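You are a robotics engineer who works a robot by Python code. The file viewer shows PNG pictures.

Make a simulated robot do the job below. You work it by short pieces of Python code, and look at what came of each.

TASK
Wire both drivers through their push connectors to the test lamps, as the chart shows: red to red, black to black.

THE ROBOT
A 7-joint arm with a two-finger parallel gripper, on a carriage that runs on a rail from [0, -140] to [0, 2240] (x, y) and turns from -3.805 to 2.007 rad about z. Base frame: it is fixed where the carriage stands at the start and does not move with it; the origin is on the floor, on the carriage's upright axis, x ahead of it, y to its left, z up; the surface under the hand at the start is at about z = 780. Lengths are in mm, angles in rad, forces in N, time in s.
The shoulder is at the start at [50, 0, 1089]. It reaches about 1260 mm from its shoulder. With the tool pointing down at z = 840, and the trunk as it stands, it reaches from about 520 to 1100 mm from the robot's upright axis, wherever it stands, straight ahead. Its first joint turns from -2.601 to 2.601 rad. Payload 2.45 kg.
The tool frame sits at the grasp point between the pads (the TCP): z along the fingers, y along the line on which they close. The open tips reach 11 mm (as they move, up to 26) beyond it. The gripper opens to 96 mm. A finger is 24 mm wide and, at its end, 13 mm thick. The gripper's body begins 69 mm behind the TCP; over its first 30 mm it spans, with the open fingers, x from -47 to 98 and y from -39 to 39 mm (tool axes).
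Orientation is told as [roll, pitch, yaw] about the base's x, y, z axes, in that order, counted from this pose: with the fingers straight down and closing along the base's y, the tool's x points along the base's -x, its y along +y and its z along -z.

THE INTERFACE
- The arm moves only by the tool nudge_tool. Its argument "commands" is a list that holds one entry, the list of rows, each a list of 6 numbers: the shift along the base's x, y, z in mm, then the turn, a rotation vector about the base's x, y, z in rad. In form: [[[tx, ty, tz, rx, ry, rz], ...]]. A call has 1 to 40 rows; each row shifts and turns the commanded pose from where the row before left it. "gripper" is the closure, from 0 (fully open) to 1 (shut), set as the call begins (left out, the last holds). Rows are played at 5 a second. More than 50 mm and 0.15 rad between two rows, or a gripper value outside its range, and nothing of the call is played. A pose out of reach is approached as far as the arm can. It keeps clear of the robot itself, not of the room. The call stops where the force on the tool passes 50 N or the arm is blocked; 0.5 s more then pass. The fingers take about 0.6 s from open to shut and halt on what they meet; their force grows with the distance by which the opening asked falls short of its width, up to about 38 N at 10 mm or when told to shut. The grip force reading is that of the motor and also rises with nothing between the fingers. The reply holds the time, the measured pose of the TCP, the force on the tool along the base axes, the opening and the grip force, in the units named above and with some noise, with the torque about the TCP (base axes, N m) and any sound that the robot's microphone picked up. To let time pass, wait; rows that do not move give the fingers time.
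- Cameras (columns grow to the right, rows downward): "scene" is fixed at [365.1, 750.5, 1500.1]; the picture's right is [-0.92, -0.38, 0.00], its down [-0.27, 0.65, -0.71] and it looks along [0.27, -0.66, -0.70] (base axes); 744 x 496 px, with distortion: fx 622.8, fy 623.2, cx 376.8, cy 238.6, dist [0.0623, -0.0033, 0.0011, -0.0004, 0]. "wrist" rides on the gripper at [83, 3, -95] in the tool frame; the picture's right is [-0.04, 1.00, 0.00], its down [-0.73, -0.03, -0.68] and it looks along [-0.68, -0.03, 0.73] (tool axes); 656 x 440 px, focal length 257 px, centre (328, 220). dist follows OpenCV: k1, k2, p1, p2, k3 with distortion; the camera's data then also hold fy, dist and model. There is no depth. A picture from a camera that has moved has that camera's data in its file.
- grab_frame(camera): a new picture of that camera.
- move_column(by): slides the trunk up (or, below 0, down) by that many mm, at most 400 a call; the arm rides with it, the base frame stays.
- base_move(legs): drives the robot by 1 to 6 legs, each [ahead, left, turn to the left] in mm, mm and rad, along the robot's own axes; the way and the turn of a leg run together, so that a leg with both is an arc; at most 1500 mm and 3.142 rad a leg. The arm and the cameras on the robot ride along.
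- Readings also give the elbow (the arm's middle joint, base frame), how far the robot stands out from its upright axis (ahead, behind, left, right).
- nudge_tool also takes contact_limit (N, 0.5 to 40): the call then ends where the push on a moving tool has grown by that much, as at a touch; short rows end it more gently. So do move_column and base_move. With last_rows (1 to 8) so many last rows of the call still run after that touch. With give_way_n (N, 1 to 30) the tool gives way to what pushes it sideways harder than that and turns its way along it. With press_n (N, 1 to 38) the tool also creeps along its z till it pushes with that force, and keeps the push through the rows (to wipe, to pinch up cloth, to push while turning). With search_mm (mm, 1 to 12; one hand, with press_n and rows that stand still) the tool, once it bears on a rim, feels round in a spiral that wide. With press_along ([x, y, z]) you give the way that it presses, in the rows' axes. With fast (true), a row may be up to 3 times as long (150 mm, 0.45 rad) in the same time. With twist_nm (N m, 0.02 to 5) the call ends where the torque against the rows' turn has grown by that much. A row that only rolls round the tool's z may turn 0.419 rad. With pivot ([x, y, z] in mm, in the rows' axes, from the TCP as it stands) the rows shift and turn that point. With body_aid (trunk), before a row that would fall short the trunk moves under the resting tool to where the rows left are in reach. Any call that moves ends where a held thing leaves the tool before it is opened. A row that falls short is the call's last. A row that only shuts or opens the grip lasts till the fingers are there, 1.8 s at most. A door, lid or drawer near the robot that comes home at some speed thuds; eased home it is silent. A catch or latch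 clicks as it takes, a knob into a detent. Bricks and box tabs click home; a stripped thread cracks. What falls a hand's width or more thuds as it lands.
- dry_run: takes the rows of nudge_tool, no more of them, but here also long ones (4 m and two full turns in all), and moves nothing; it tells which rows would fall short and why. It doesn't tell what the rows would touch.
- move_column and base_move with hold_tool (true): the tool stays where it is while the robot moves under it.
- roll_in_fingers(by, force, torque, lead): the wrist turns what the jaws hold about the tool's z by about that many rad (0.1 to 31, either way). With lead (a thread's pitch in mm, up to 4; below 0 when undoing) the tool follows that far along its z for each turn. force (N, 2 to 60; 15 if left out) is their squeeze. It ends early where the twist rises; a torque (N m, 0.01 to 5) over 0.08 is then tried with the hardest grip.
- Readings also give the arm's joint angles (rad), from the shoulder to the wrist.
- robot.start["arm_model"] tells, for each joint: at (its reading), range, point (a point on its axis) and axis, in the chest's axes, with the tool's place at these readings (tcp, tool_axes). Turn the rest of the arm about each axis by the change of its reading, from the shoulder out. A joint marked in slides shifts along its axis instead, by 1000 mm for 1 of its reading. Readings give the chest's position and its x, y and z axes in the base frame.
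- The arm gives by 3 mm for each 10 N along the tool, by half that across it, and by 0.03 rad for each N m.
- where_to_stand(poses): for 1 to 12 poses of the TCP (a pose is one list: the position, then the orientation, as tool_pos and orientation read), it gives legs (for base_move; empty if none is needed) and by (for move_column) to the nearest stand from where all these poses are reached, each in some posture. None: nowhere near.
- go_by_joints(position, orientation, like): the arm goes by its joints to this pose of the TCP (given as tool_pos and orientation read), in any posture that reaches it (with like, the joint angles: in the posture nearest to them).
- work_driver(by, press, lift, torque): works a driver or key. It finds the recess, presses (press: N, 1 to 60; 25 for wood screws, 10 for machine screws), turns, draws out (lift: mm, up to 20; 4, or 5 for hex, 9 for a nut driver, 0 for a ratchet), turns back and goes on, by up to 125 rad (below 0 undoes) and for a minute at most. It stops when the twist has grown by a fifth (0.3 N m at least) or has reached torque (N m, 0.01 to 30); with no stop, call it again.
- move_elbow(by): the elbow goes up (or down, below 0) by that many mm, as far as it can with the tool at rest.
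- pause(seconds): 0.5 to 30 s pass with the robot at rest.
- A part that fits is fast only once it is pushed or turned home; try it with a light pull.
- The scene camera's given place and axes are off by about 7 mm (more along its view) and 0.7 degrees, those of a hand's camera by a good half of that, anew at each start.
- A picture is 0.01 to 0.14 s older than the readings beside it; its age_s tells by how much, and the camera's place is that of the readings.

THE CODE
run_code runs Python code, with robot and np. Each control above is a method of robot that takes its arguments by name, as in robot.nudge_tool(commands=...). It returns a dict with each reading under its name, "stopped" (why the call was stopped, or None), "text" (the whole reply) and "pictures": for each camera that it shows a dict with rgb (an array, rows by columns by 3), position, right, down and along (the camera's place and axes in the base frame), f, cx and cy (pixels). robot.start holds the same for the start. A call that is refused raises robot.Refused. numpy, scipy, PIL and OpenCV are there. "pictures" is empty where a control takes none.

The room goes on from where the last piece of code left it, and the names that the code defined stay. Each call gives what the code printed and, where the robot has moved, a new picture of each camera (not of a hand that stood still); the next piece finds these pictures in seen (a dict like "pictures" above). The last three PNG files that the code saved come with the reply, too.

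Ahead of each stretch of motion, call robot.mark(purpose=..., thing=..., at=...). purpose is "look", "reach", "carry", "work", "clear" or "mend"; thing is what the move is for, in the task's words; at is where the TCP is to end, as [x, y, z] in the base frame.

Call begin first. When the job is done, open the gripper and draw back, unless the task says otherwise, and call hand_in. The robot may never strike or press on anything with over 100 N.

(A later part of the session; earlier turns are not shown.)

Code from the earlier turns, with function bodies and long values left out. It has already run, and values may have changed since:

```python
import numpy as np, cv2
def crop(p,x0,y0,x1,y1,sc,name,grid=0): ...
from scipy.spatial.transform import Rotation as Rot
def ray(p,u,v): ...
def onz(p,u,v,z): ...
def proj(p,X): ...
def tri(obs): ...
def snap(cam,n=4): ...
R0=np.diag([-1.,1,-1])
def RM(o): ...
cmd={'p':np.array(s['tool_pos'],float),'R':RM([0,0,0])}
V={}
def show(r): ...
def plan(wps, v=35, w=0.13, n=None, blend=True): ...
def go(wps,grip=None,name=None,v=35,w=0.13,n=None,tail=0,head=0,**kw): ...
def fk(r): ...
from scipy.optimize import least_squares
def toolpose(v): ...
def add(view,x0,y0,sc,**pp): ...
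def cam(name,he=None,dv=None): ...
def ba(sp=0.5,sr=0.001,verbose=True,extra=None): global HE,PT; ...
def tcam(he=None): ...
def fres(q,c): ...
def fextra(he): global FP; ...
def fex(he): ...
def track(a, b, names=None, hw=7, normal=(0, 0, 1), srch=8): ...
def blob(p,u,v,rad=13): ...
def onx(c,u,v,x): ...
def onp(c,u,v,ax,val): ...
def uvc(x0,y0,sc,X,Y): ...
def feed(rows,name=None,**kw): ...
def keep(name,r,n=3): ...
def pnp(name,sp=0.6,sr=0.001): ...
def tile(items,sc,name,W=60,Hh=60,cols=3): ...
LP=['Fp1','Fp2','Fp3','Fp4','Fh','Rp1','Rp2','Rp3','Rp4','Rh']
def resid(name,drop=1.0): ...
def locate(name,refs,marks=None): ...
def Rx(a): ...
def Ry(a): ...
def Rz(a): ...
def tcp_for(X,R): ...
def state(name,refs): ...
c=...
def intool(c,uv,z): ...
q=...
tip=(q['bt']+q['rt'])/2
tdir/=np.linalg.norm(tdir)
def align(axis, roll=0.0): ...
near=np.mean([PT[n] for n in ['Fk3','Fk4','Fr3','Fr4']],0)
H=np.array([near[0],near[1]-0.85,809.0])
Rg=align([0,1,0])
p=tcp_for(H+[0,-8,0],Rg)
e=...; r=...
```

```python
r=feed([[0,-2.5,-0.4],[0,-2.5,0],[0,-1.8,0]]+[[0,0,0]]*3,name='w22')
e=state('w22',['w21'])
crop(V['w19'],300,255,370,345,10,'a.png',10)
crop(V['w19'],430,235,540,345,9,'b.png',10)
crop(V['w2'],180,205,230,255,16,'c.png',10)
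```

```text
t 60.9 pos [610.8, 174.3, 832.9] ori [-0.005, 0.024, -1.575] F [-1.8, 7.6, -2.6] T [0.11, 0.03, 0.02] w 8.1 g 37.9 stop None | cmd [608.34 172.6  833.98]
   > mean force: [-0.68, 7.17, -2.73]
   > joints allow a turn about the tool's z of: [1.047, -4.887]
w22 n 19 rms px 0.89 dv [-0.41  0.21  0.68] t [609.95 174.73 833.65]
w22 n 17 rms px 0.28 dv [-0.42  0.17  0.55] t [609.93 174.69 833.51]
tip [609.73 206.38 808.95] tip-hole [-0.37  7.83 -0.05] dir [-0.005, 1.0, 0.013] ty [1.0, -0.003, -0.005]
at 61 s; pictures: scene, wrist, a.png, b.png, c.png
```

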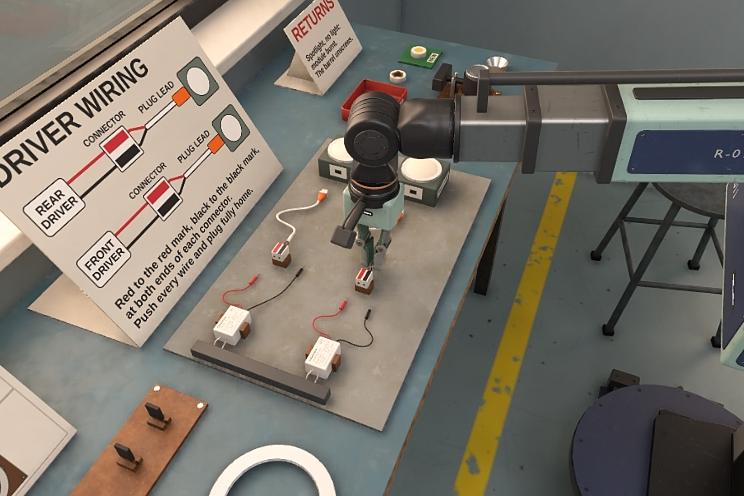

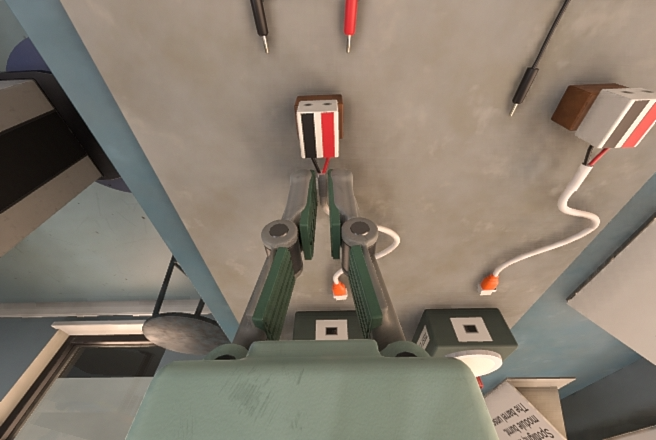

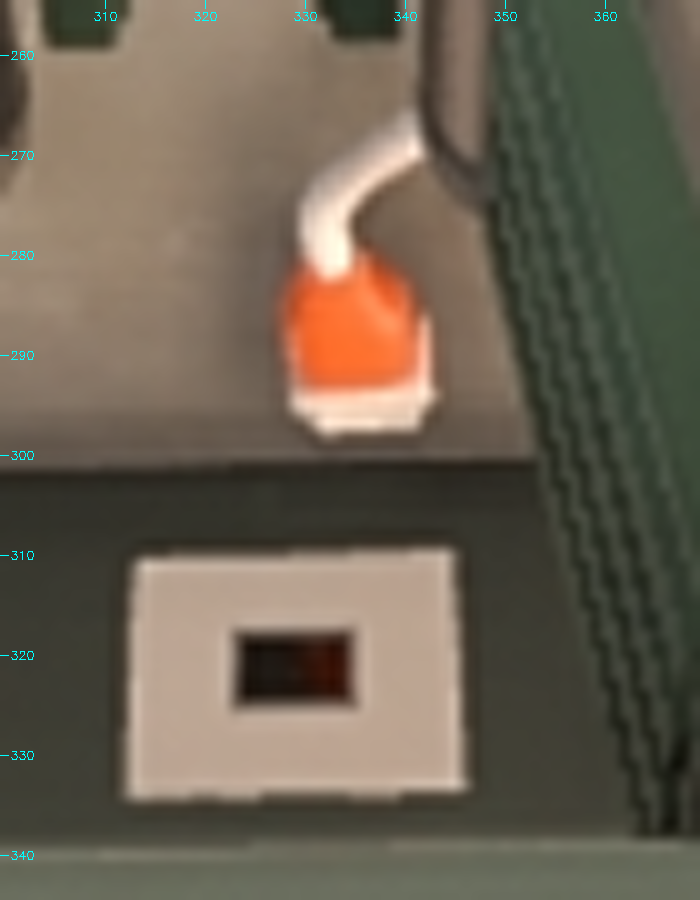

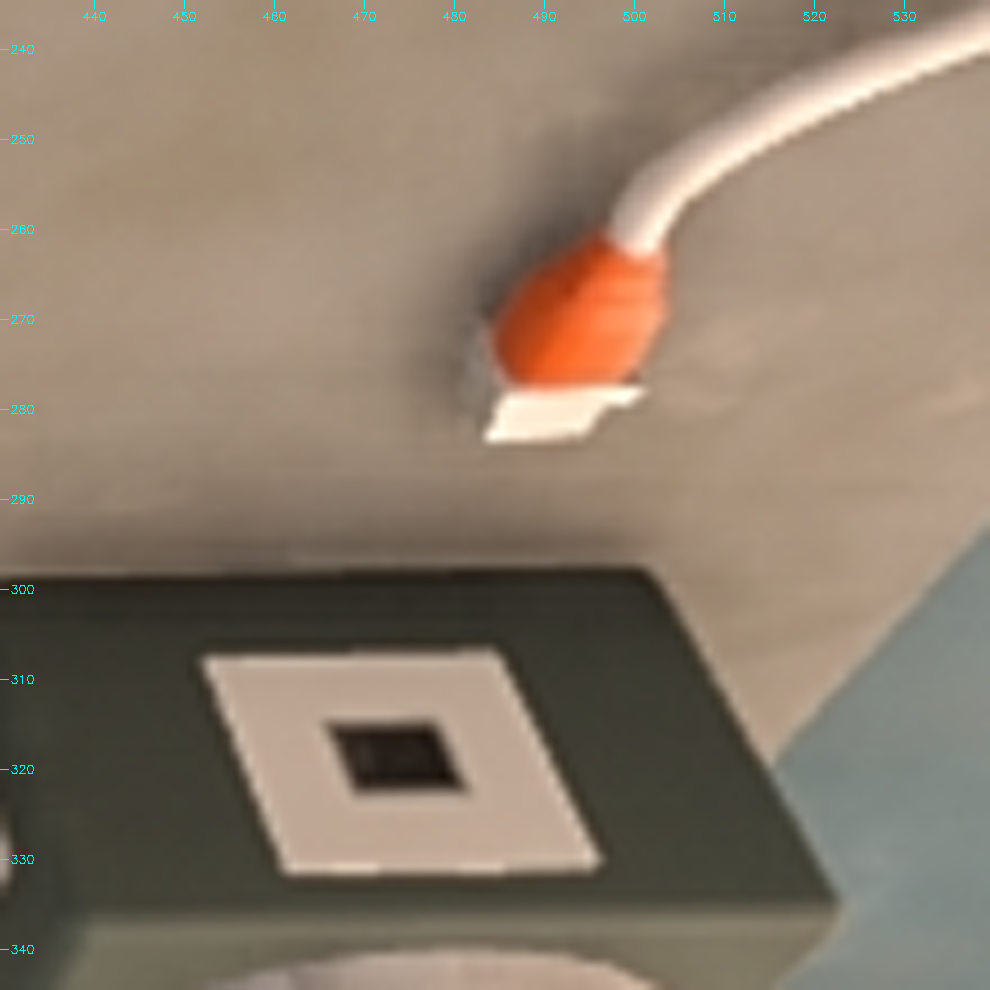

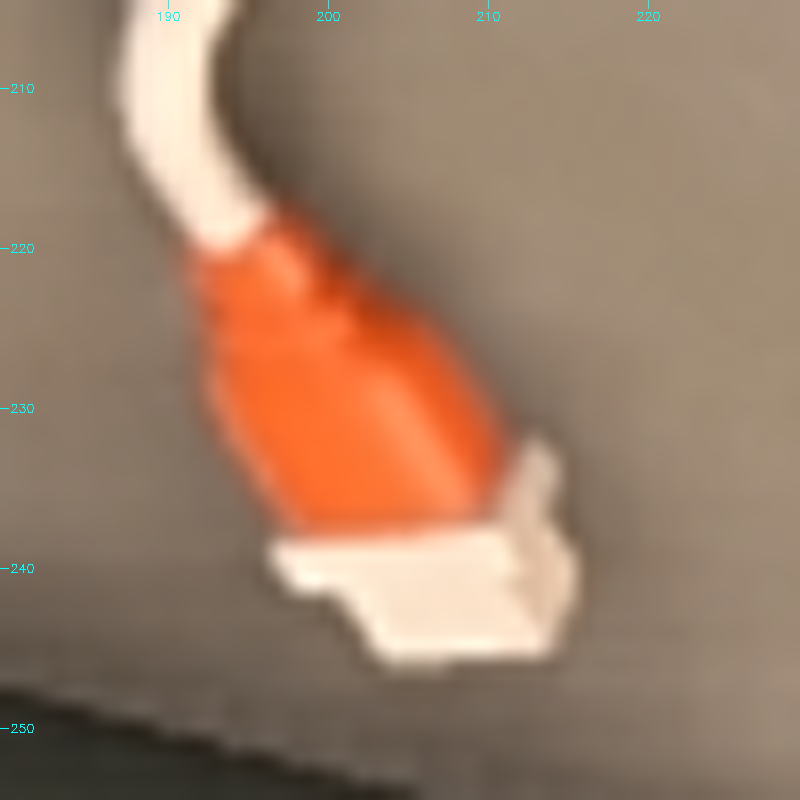

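```python
c=cam('w22'); g=onz(c,340,290,791); print(g,onz(c,489,284,791))
robot.mark(purpose='clear',thing='front plug lead, wire end',at=[609,173,851])
r=feed([[0.5,2.5,0],[0,0,0],[0,0,0],[0,-0.5,5],[0,-1.5,12]],gripper=0.72)
robot.mark(purpose='reach',thing='front plug',at=[g[0],g[1]+3,813])
Rf=Rz(-np.pi/2+0.03)
r=go([([610,160,857],None),([g[0],g[1]+18,850],Rf),([g[0],g[1]+4,836],Rf)],v=26,w=0.1,tail=1,name='w23')
c=locate('w23',['w19'])
crop(V['w23'],265,115,385,275,7,'a.png',10)
S=snap('scene',6); crop(S,290,160,440,260,7,'b.png',10)
```

```text
[619.9   47.41 791.  ] [756.82  52.47 791.  ]
t 62.4 pos [610.3, 171.5, 849.3] ori [0.0, 0.018, -1.576] F [-0.3, -0.3, -0.5] T [-0.01, 0.0, 0.02] w 26.8 g 0.0 stop None | cmd [608.84 173.1  850.98]
   > joints allow a turn about the tool's z of: [1.047, -4.887]
t 64.1 pos [621.3, 51.6, 836.0] ori [0.002, 0.005, -1.54] F [-0.2, 0.9, -0.1] T [-0.02, 0.0, 0.04] w 26.8 g 0.0 stop None | cmd [619.9   51.41 836.  ]
   > joints allow a turn about the tool's z of: [1.396, -4.538]
w23 n 8 rms px 0.75 dv [ 0.06 -0.32 -1.13] t [621.15  50.63 835.67]
w23 n 6 rms px 0.25 dv [ 0.22 -0.35 -1.21] t [621.3   50.6  835.59]
at 64 s; pictures: scene, wrist, a.png, b.png
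```

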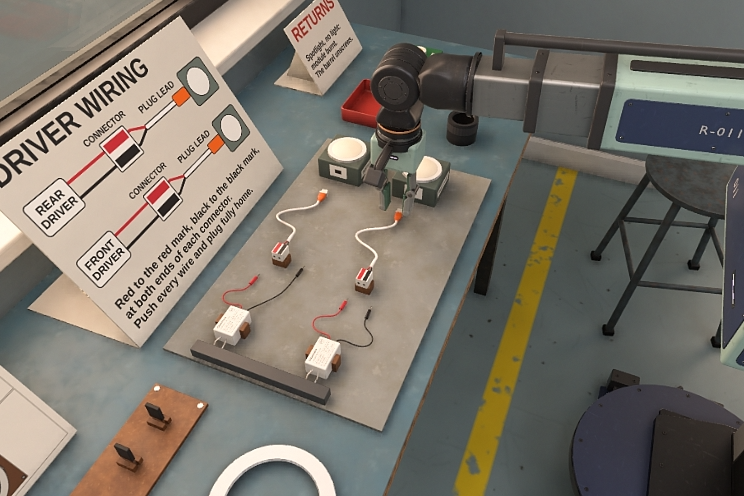

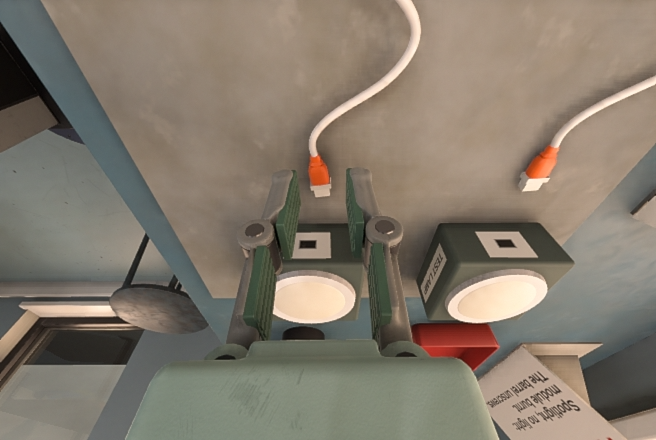

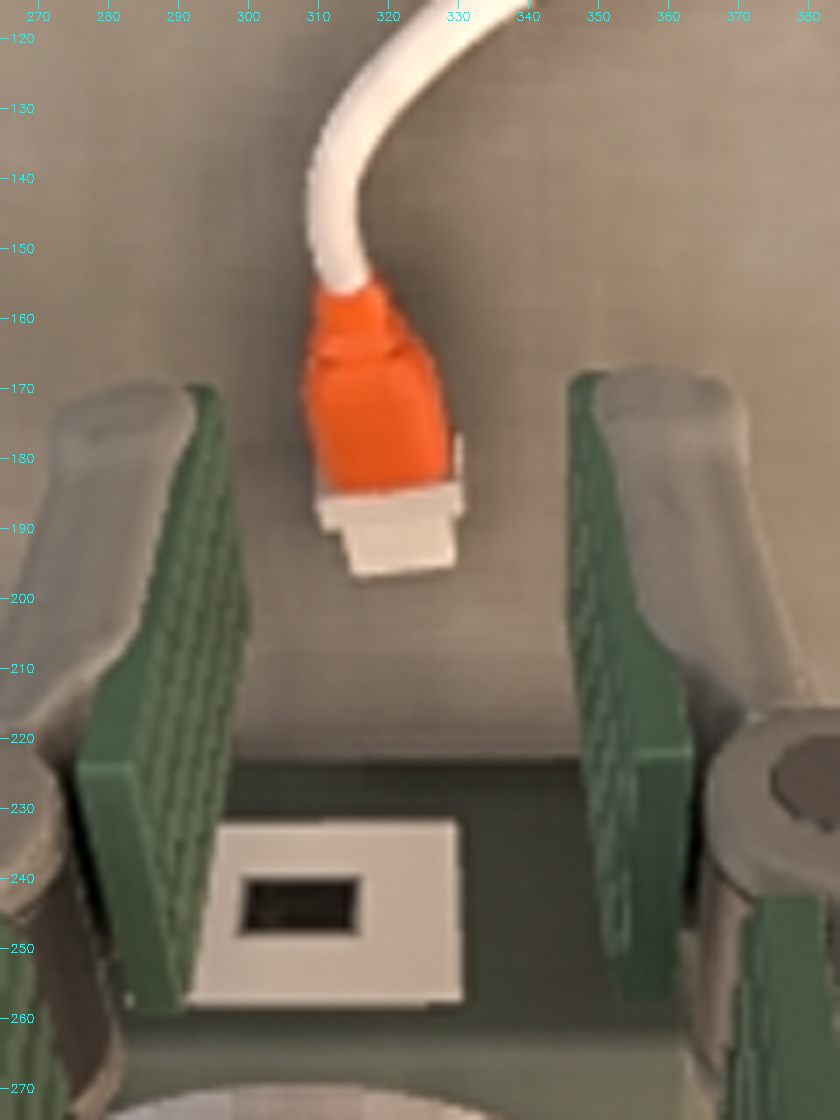

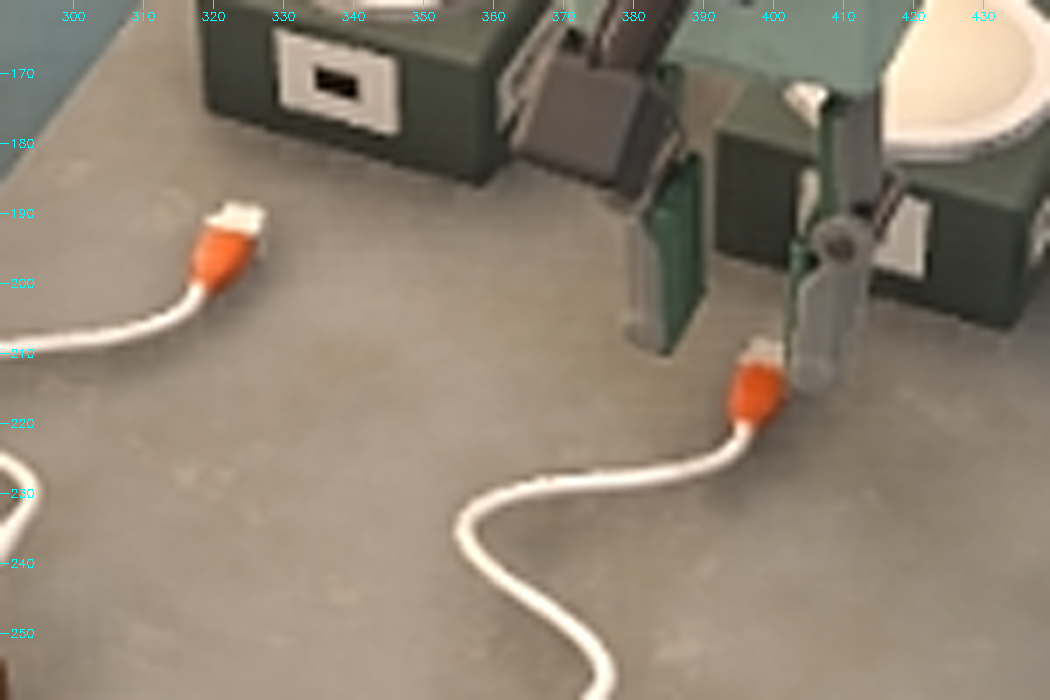

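```python
tile([('w23',508,140),('w17',428,302),('w21',465,255),('w1',165,98),('w3',160,245),('w11',135,265)],8,'a.png',W=56,Hh=56)
crop(V['w23'],465,220,550,270,12,'b.png',10)
crop(V['w23'],290,145,345,205,16,'c.png',10)
```

```text
at 64 s; pictures: a.png, b.png, c.png
```

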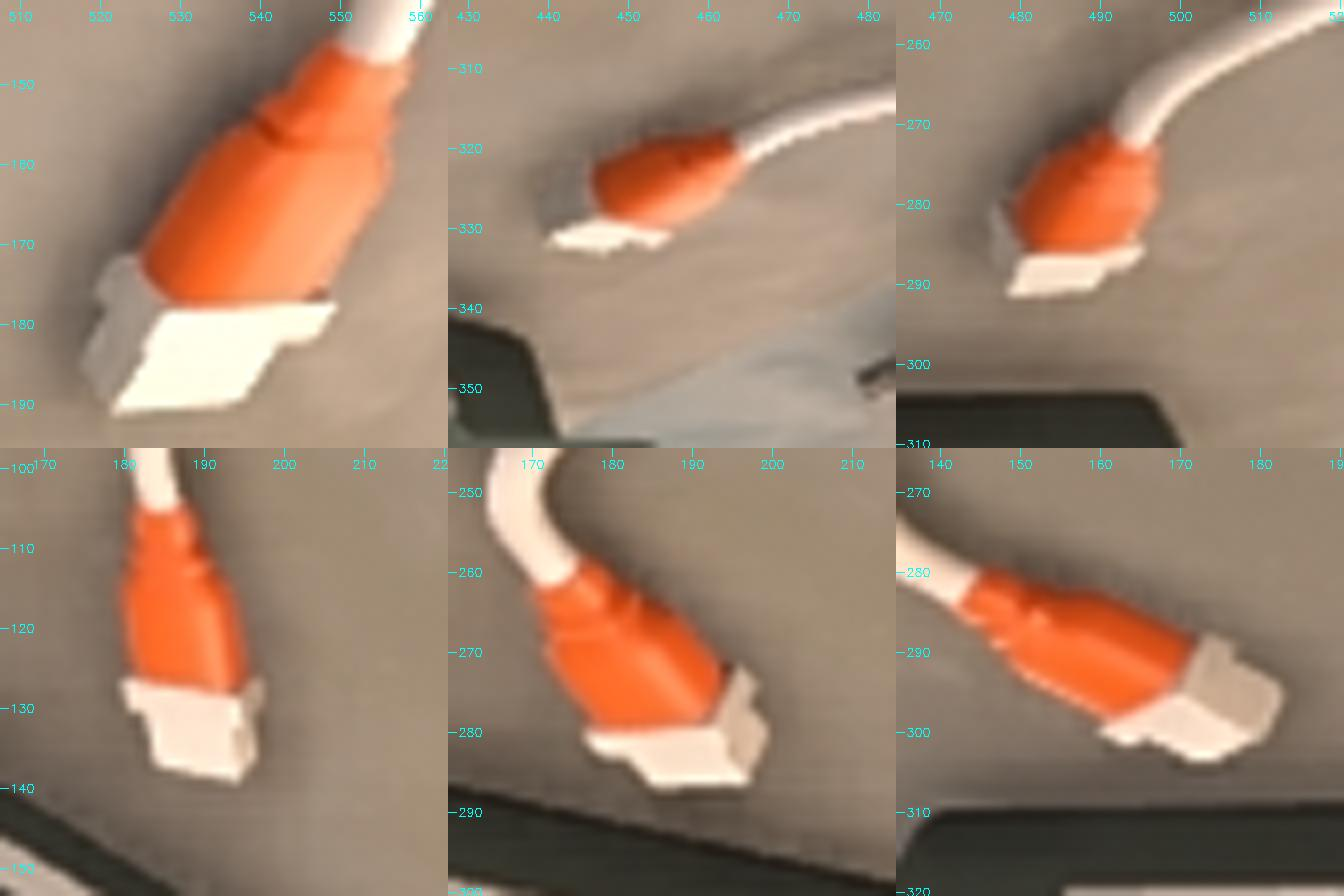

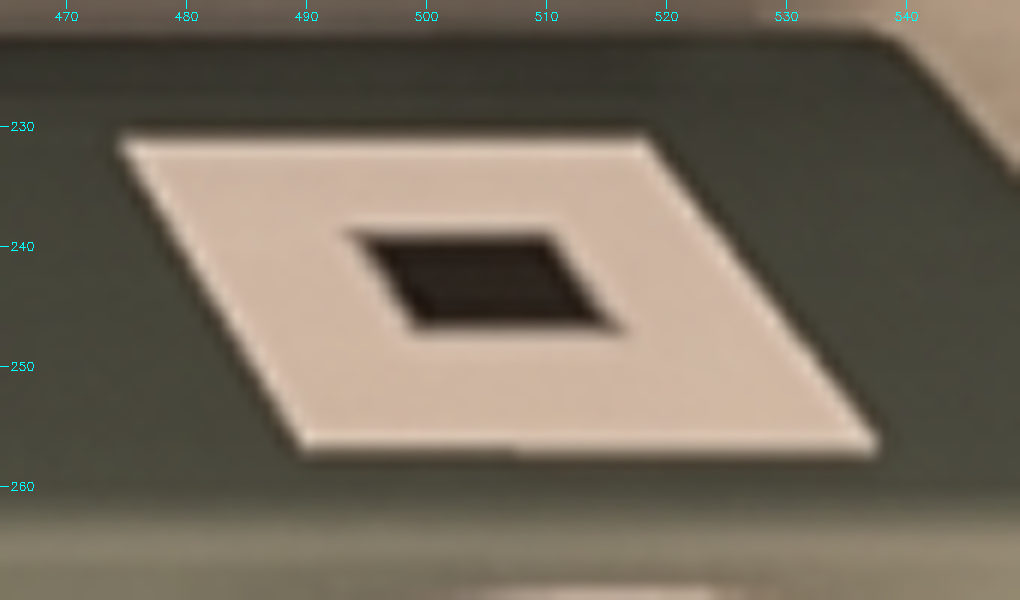

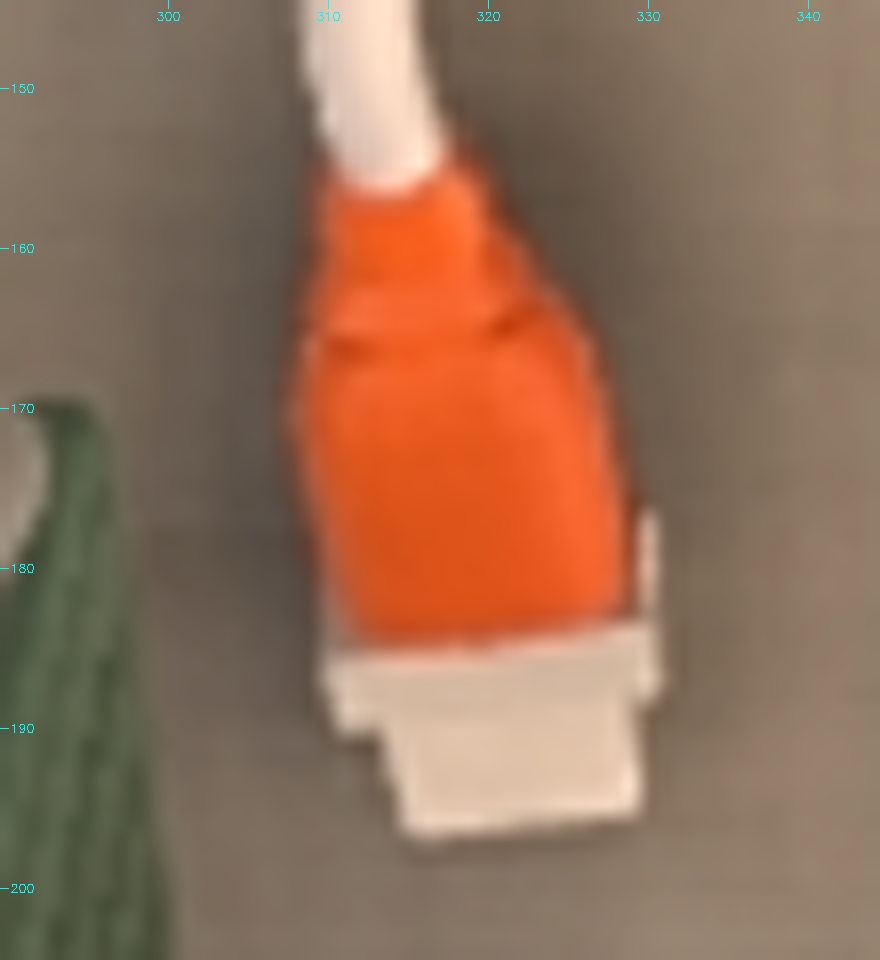

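```python
add('w23',465,220,12,Rp1=(113,136),Rp2=(647,134),Rp3=(887,455),Rp4=(303,451),Rh=(486,282))
add('w23',265,115,7,Fp2=(458,819),Fp3=(464,1002),Fh=(299,906))
ba(sp=0.5,extra=fex,verbose=False)
for n in LP: print(n,PT[n])
c=cam('w23')
print([onp(c,*uvc(265,115,7,*a),1,PT['Fh'][1]) for a in [(240,876),(360,876),(360,936),(237,936)]])
PO={}
def padd(pl,view,x0,y0,sc,**pp):
    for n,(X,Y) in pp.items(): PO[(pl,view,n)]=np.array(uvc(x0,y0,sc,X,Y))
padd('R','w23',508,140,8,cLrt=(167,311),cRrt=(338,301),cRft=(316,338),nLt=(110,413),nRt=(240,402),nLb=(82,362),cLrb=(112,255),tail=(372,45))
padd('R','w17',428,302,8,nLt=(98,240),nRt=(156,252),cRrt=(225,233),cLrt=(155,221),cRft=(207,246),tail=(292,148))
padd('R','w21',465,255,8,cLrt=(127,255),cRrt=(249,245),nLt=(111,297),nRt=(202,291),tail=(239,136))
padd('F0','w1',165,98,8,cLrt=(121,232),cRrt=(243,247),nLt=(152,319),nRt=(241,335),cLft=(126,263),tail=(160,59),cRrb=(262,230),nRb=(256,314))
padd('F0','w3',160,245,8,cLrt=(137,284),cRrt=(268,277),nLt=(202,338),nRt=(301,335),cRrb=(294,218),nRb=(320,282),tail=(114,124),cLft=(153,307))
padd('F0','w11',135,265,8,cLrt=(202,284),cRrt=(284,245),nLt=(302,317),nRt=(367,290),nRb=(389,240),cRrb=(310,184),tail=(72,140))
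padd('F','w23',290,145,16,cLrt=(322,655),cRrt=(653,620),cLft=(337,737),cRft=(663,697),nLt=(403,838),nRt=(643,816),cRrb=(652,508),tail=(392,165))
def ppt(n,D):
    wc,hc,tcl,wn,hn,Ln,Lt=D
    if n=='tail': return np.array([0,Lt,0.])
    sx=-.5 if n[1]=='L' else .5; sz=.5 if n[-1]=='t' else -.5
    if n[0]=='c': return np.array([sx*wc,tcl if n[2]=='r' else 0,sz*hc])
    return np.array([sx*wn,-Ln,sz*hn])
def pres(pl,q,D,ground=True):
    Rp=Rot.from_rotvec(q[3:]).as_matrix()
    res=[(proj(cam(v),q[:3]+Rp@ppt(n,D))-uv)/0.4 for (p_,v,n),uv in PO.items() if p_==pl]
    if ground: res.append([(min((q[:3]+Rp@ppt(n,D))[2] for n in ['cLfb','cRfb','cLrb','cRrb','nLb','nRb'])-785)/0.4])
    return np.concatenate(res)
pls=['R','F0','F']
o=least_squares(lambda x:np.concatenate([pres(p_,x[7+6*i:13+6*i],x[:7]) for i,p_ in enumerate(pls)]),np.r_[13,9,3,10,7,7,24,757,45,790,0,0,0,620,40,790,0,0,.45,620,40,790,0,0,0.],x_scale='jac')
PD=o.x[:7]; print(2*o.cost,len(o.fun),PD)
PQ={p_:o.x[7+6*i:13+6*i] for i,p_ in enumerate(pls)}
for p_ in pls: print(p_,PQ[p_][:3],np.degrees(Rot.from_rotvec(PQ[p_][3:]).as_euler('yxz')))
```

```text
cost 472.9921390104345 dof 769 HE [3.26 2.66 0.17] [-1.99  0.98 -4.71] sd [0.3  0.18 0.63] [0.93 1.17 1.21]
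w0 [-0.67  0.08 -0.11] [0.17 0.8  0.31] tp-T [-0.14 -0.15  0.71]
w1 [-0.11 -0.47 -0.1 ] [-0.2  -0.13 -1.41] tp-T [-0.48  0.18 -0.43]
w11 [-0.92 -0.46  0.09] [-0.4   0.22  0.01] tp-T [-0.47  0.54 -0.15]
w12 [0.26 0.47 0.11] [ 0.13 -0.36  0.28] tp-T [ 0.06 -0.26 -0.06]
w13 [ 0.58 -0.5   0.03] [ 0.34 -0.64  0.25] tp-T [-0.49  0.12 -0.31]
w14 [-0.77  0.27 -0.42] [ 0.34 -0.07  0.64] tp-T [0.01 0.81 0.6 ]
w15 [0.24 0.83 0.24] [-0.11 -0.1  -0.72] tp-T [-0.09  0.73  0.21]
w16 [0.11 0.17 0.07] [ 0.15 -0.15  0.38] tp-T [-0.26  0.11 -0.07]
w17 [-0.13  0.34  0.19] [-0.64 -1.33  0.31] tp-T [-0.01  1.01  0.02]
w18 [0.22 0.03 0.35] [-0.21 -0.02 -0.33] tp-T [-0.14  0.38 -0.17]
w19 [ 0.52 -0.59  0.14] [-0.46  0.65  0.7 ] tp-T [ 0.17  0.2  -0.84]
w2 [ 0.03 -0.16 -0.35] [0.32 0.13 0.31] tp-T [ 0.22 -0.21  0.16]
w20 [0.06 0.4  0.54] [-0.51  0.11  0.6 ] tp-T [0.82 0.85 0.45]
w21 [0.01 0.07 0.35] [-0.27  0.59  1.58] tp-T [ 0.4  -0.2   0.38]
w22 [-0.45  0.21  0.49] [0.64 0.26 0.22] tp-T [ 0.44 -0.22 -0.06]
w23 [ 0.   -0.4  -0.91] [0.07 1.   0.24] tp-T [ 0.21  0.65 -0.8 ]
w3 [-0.09 -0.41 -0.32] [ 0.39 -0.59 -0.72] tp-T [0.05 0.53 1.07]
w4 [ 0.25  0.19 -0.22] [-0.49  0.01 -0.83] tp-T [-0.07  0.96 -0.07]
w5 [ 0.23  0.14 -0.23] [-0.19  0.28 -1.12] tp-T [-0.12  0.94 -0.1 ]
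w6 [ 0.34 -0.34  0.16] [-0.19 -0.62 -0.2 ] tp-T [-0.45  0.9  -0.3 ]
w7 [ 0.11 -0.31 -0.27] [-0.04 -0.1  -0.41] tp-T [ 0.21  0.42 -0.34]
w8 [-0.28  0.1   0.17] [0.   0.05 0.02] tp-T [-0.13  0.94  0.12]
w9 [ 0.47  0.33 -0.01] [0.57 0.2  0.37] tp-T [-1.    0.26 -0.42]
Fp1 [593.77   1.94 796.35]
Fp2 [625.92   0.38 795.5 ]
Fp3 [626.14   0.53 820.47]
Fp4 [593.64   0.51 820.44]
Fh [609.92   1.21 808.22]
Rp1 [733.18   0.27 795.45]
Rp2 [766.     0.56 795.48]
Rp3 [766.26   0.02 820.17]
Rp4 [733.38   0.3  820.34]
Rh [749.77   0.62 807.9 ]
[array([603.42,   1.21, 804.2 ]), array([615.74,   1.21, 804.29]), array([615.99,   1.21, 812.41]), array([603.78,   1.21, 812.33])]
52.06766310463554 103 [13.67  7.13  4.06 10.42  5.95  7.16 24.9 ]
R [759.04  41.42 788.52] [0.74 5.13 4.5 ]
F0 [616.25  28.75 788.32] [ 1.06  0.38 30.41]
F [619.78  37.51 788.94] [-0.83  7.74  7.7 ]
at 64 s; pictures: none, as the robot has not moved
```

```python
def plug_grip(pl):
    q=PQ[pl]; Rp=Rot.from_rotvec(q[3:]).as_matrix(); b=Rp[:,1].copy(); b[2]=0; b/=np.linalg.norm(b)
    g=q[:3]+16.7*b; g[2]=813.2; return g,Rz(np.arctan2(b[1],b[0])-np.pi)
g,Rf=plug_grip('F'); print(g)
robot.mark(purpose='reach',thing='front plug',at=g.tolist())
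r=go([(g+[-0.4,0.3,9],Rf),(g+[-0.4,0.3,0],Rf)],v=5,w=0.05,tail=1,name='w24',contact_limit=3)
c=locate('w24',['w23'])
print(c['Rt'].T@(PQ['F'][:3]-c['t']))
crop(V['w24'],285,160,360,240,12,'a.png',10)
```

```text
[617.54  54.06 813.2 ]
t 65.7 pos [620.0, 55.3, 814.7] ori [0.001, 0.005, -1.438] F [-0.9, 0.2, 0.1] T [-0.01, -0.01, -0.01] w 26.8 g 0.1 stop None | cmd [617.14  54.36 813.2 ]
   > joints allow a turn about the tool's z of: [1.396, -4.538]
w24 n 7 rms px 0.34 dv [-0.59  0.61 -0.5 ] t [619.41  54.75 814.53]
w24 n 7 rms px 0.34 dv [-0.59  0.61 -0.5 ] t [619.41  54.75 814.53]
[-17.26  -1.92  25.51]
at 66 s; pictures: scene, wrist, a.png
```

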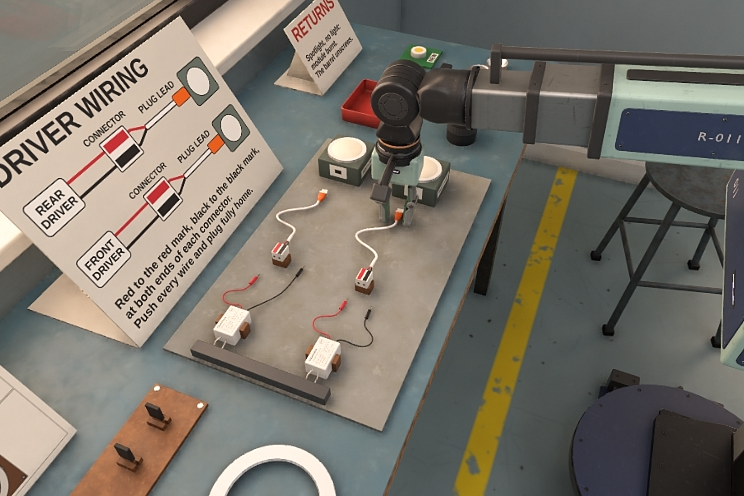

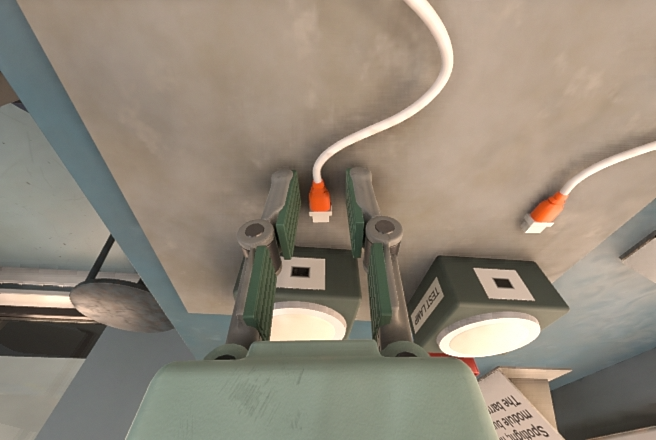

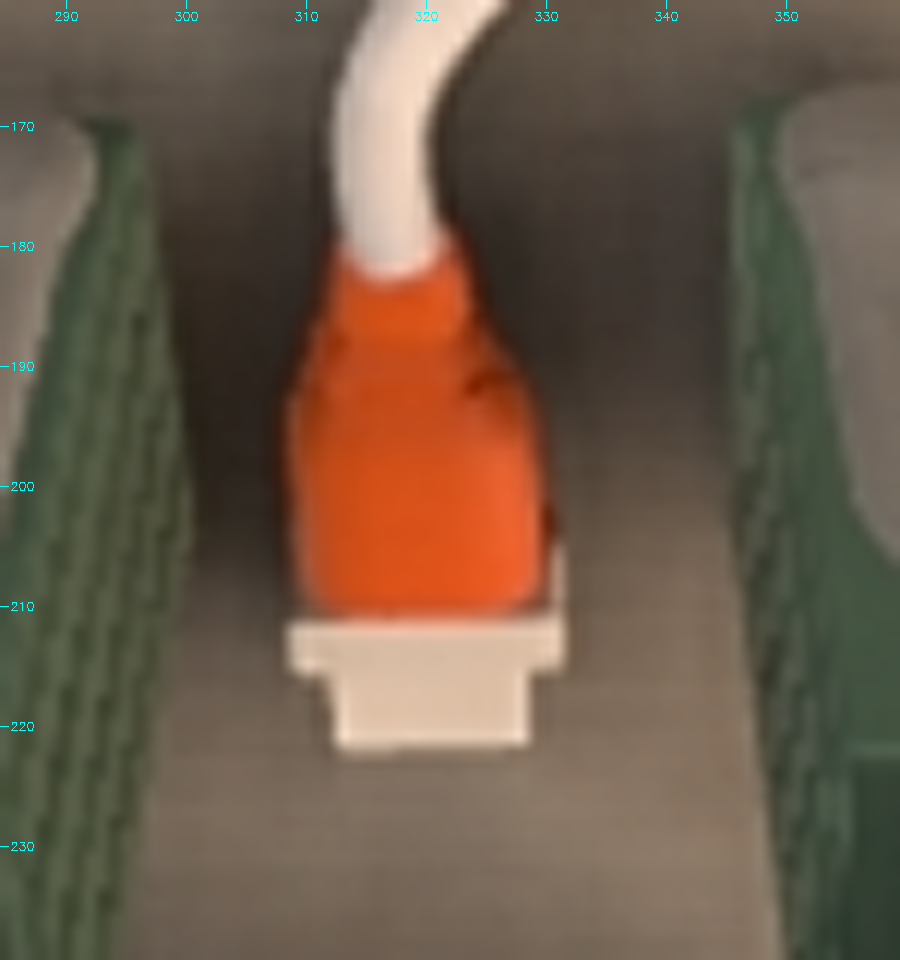

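```python
padd('F','w24',285,160,12,cLrt=(286,620),cRrt=(563,616),cLft=(291,674),cRft=(567,668),nLt=(335,752),nRt=(531,747),cRrb=(560,540),tail=(391,258))
def fitplug(pl,q0,ground=True):
    o=least_squares(lambda q:pres(pl,q,PD,ground),q0,x_scale='jac'); PQ[pl]=o.x
    print(pl,round(2*o.cost,1),len(o.fun),o.x[:3],np.degrees(Rot.from_rotvec(o.x[3:]).as_euler('yxz')))
fitplug('F',PQ['F'])
r=feed([[-1.4,-0.6,-1.2]])
r=feed([[0,0,0]]*3,gripper=1.0,name='w25')
c=locate('w25',['w24'])
crop(V['w25'],285,160,360,240,12,'a.png',10)
```

```text
F 42.2 33 [619.83  37.56 789.15] [-2.    8.    7.92]
t 66.3 pos [618.5, 54.1, 812.5] ori [0.001, 0.005, -1.438] F [-0.1, -0.2, 0.0] T [0.02, 0.01, -0.01] w 26.8 g 0.0 stop None | cmd [615.74  53.76 812.  ]
   > joints allow a turn about the tool's z of: [1.396, -4.538]
t 67.4 pos [618.4, 54.1, 812.4] ori [0.001, 0.005, -1.438] F [-0.5, -1.3, -0.1] T [0.02, -0.02, 0.02] w 13.2 g 37.9 stop None | cmd [615.74  53.76 812.  ]
   > mean force: [-0.02, 0.03, 0.02]
   > joints allow a turn about the tool's z of: [1.396, -4.538]
w25 n 7 rms px 0.3 dv [-0.96  0.35 -0.32] t [617.57  53.84 812.36]
w25 n 7 rms px 0.3 dv [-0.96  0.35 -0.32] t [617.57  53.84 812.36]
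at 67 s; pictures: scene, wrist, a.png
```

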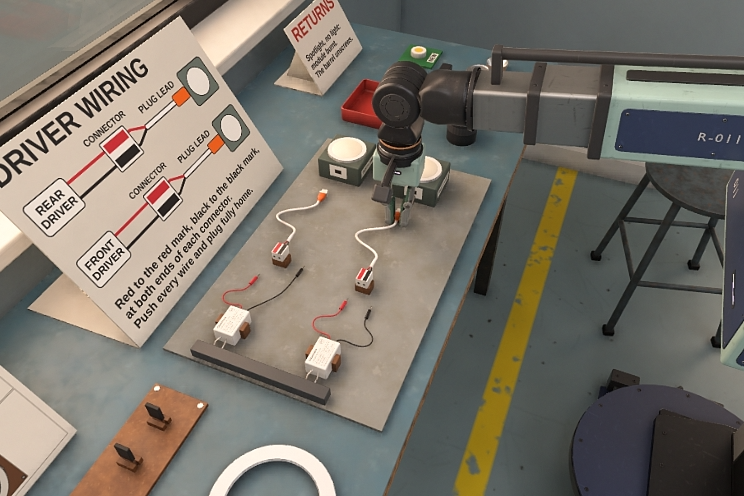

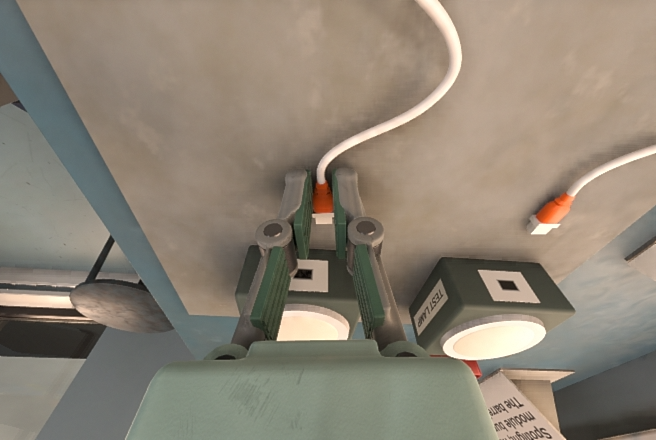

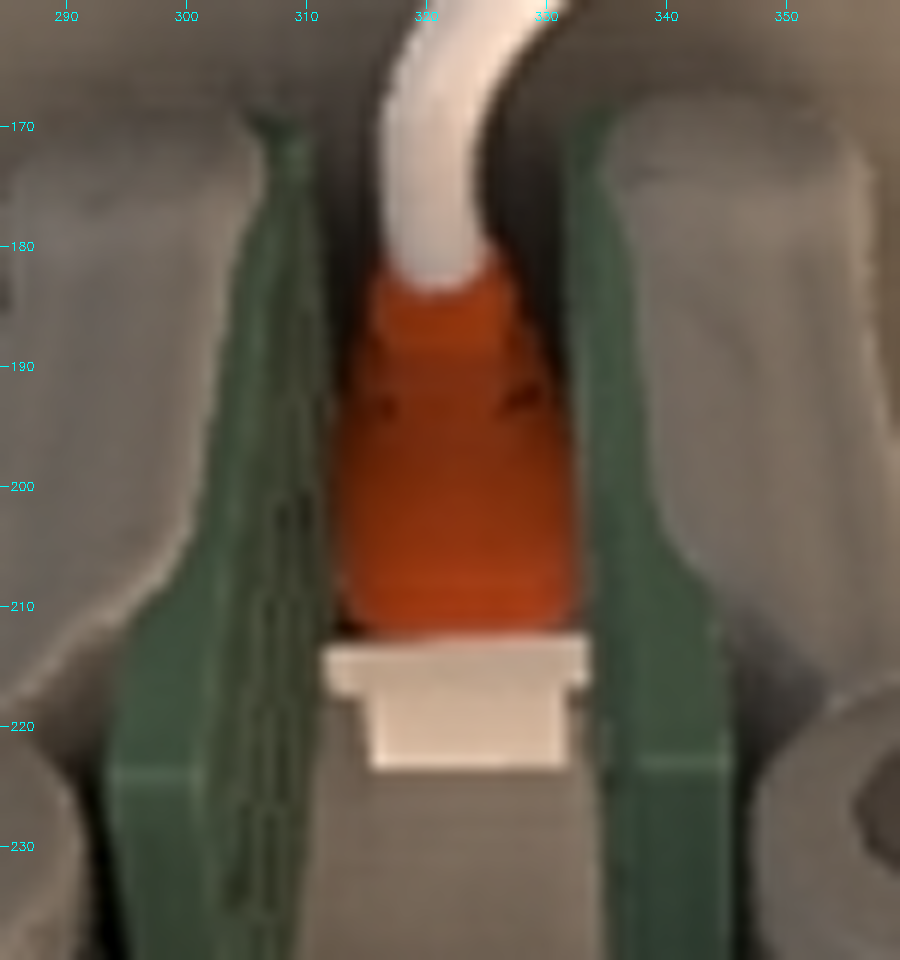

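```python
padd('Fg','w25',285,160,12,cLrt=(323,644),cRrt=(589,634),cLft=(326,697),cRft=(591,689),nLt=(370,772),nRt=(568,770),tail=(436,268))
def held_plug(pl,pl0,view):
    global tip,tdir
    q0=PQ[pl0]
    o=least_squares(lambda q:np.r_[pres(pl,q,PD,True),(q[3:]-q0[3:])/0.03],q0,x_scale='jac'); q=PQ[pl]=o.x
    print(round(2*o.cost,1),q[:3],np.degrees(Rot.from_rotvec(q[3:]).as_euler('yxz')))
    c=cam(view); Rp=Rot.from_rotvec(q[3:]).as_matrix()
    tip=c['Rt'].T@(q[:3]+Rp@[0,-PD[5],0]-c['t']); tdir=c['Rt'].T@(-Rp[:,1]); print(tip,tdir.round(3).tolist())
def align_back(roll=0.0,axis=(0,-1,0)):
    Rb=Rz(-np.pi/2); a=Rb@R0@tdir; b=np.array(axis,float)/np.linalg.norm(axis); k=np.cross(a,b)
    return Ry(roll)@Rot.from_rotvec(k/max(np.linalg.norm(k),1e-9)*np.arccos(np.clip(a@b,-1,1))).as_matrix()@Rb
held_plug('Fg','F','w25')
H=np.array([609.9,0.7,808.1]); Rg=align_back(); p=tcp_for(H+[0,5,0],Rg); print(p,Rot.from_matrix(Rg).as_euler('xyz'))
robot.mark(purpose='carry',thing='front plug',at=p.tolist())
p=p+[-1.5,0,-0.3]
r=go([(cmd['p']+[-1,-2,9],None),(p+[0,9,0],Rg),(p,Rg)],v=9,w=0.06,tail=2,name='w26')
e=state('w26',['w23'])
crop(V['w26'],285,170,360,260,12,'a.png',10)
```

```text
7.4 [619.63  37.16 788.8 ] [-0.78  7.61  7.7 ]
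[-24.04  -0.16  24.38] [-0.992, 0.002, 0.127]
[610.1   32.65 829.22] [ 0.   -0.13 -1.57]
t 69.3 pos [608.5, 34.1, 831.1] ori [0.001, -0.122, -1.574] F [0.2, 0.1, -0.3] T [-0.03, 0.01, -0.04] w 13.2 g 37.5 stop None | cmd [608.6   32.65 828.92]
   > mean force: [0.33, 0.09, 0.29]
   > joints allow a turn about the tool's z of: [1.222, -4.538]
w26 n 5 rms px 0.6 dv [ 0.22  0.82 -0.67] t [608.95  34.33 830.17]
w26 n 4 rms px 0.2 dv [ 0.19  0.79 -0.68] t [608.92  34.3  830.16]
tip [608.71   7.5  808.85] tip-hole [-1.19  6.8   0.75] dir [-0.0, -1.0, -0.007] ty [1.0, -0.002, 0.001]
at 69 s; pictures: scene, wrist, a.png
```

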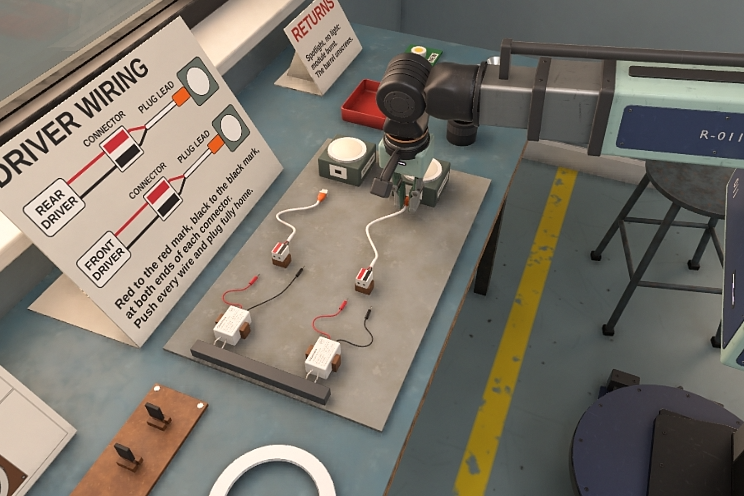

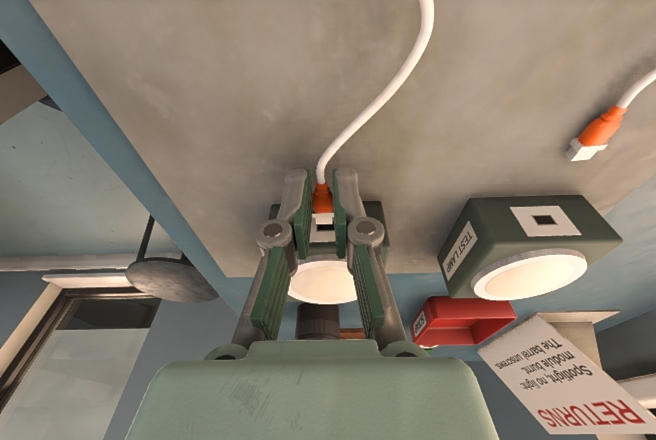

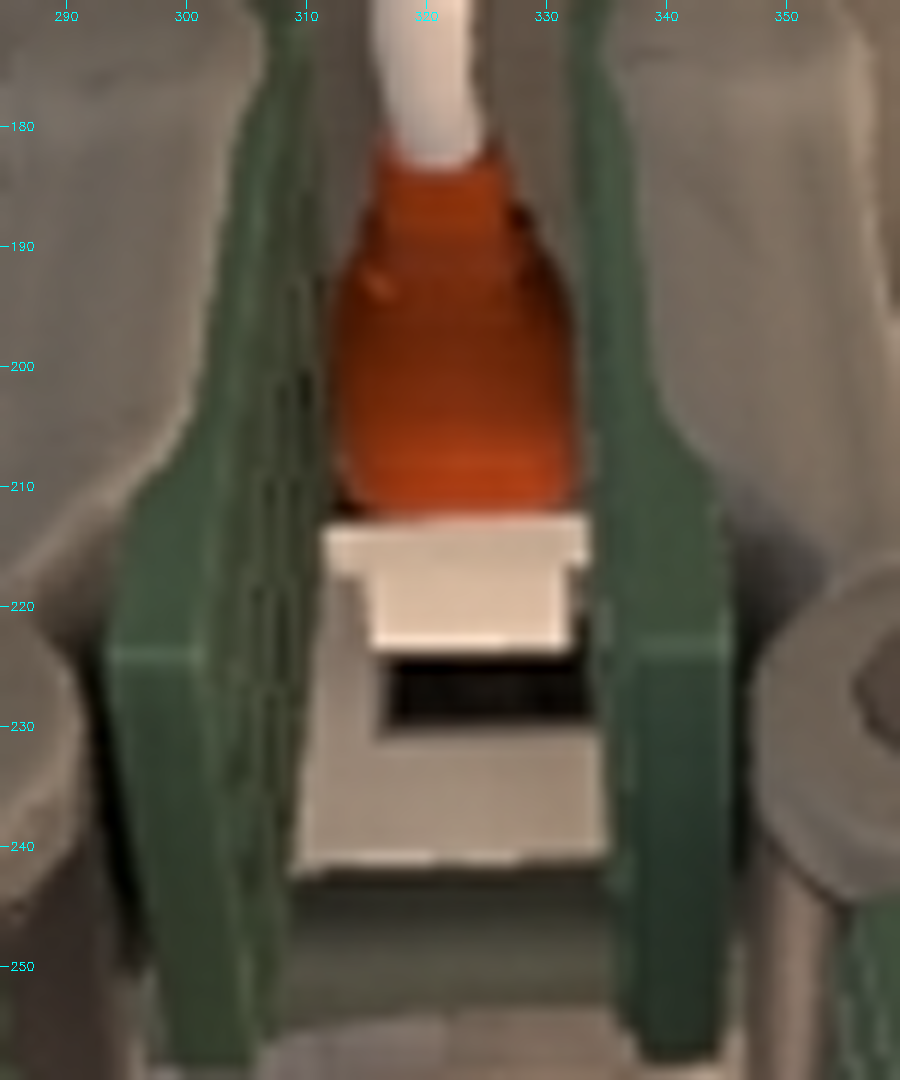

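```python
c=cam('w26'); sk=onp(c,*uvc(285,170,12,374,738),1,0.7); print('socket centre from corner',sk+[6.15,0,-4.05])
robot.mark(purpose='work',thing='front plug into front test lamp',at=tcp_for(H+[0,-7.2,0],Rg).tolist())
r=feed([[0.7,-2.2,-0.4],[0.3,-2.2,-0.2],[0,-1.2,0],[0,0,0]],name='w27')
e=state('w27',['w26','w23'])
crop(V['w27'],285,170,360,260,12,'a.png',10)
```

```text
socket centre from corner [609.47   0.7  807.95]
t 70.2 pos [611.1, 28.8, 828.9] ori [0.001, -0.122, -1.574] F [-0.3, -0.3, -0.6] T [-0.01, 0.01, 0.03] w 13.2 g 38.0 stop None | cmd [609.6   27.05 828.32]
   > joints allow a turn about the tool's z of: [1.222, -4.538]
w27 n 5 rms px 0.71 dv [-0.08  0.24 -0.74] t [611.03  28.8  828.11]
w27 n 4 rms px 0.19 dv [-0.12  0.21 -0.74] t [610.99  28.78 828.1 ]
tip [610.78   1.96 806.82] tip-hole [ 0.88  1.26 -1.28] dir [-0.001, -1.0, -0.006] ty [1.0, -0.002, 0.0]
at 70 s; pictures: scene, wrist, a.png
```

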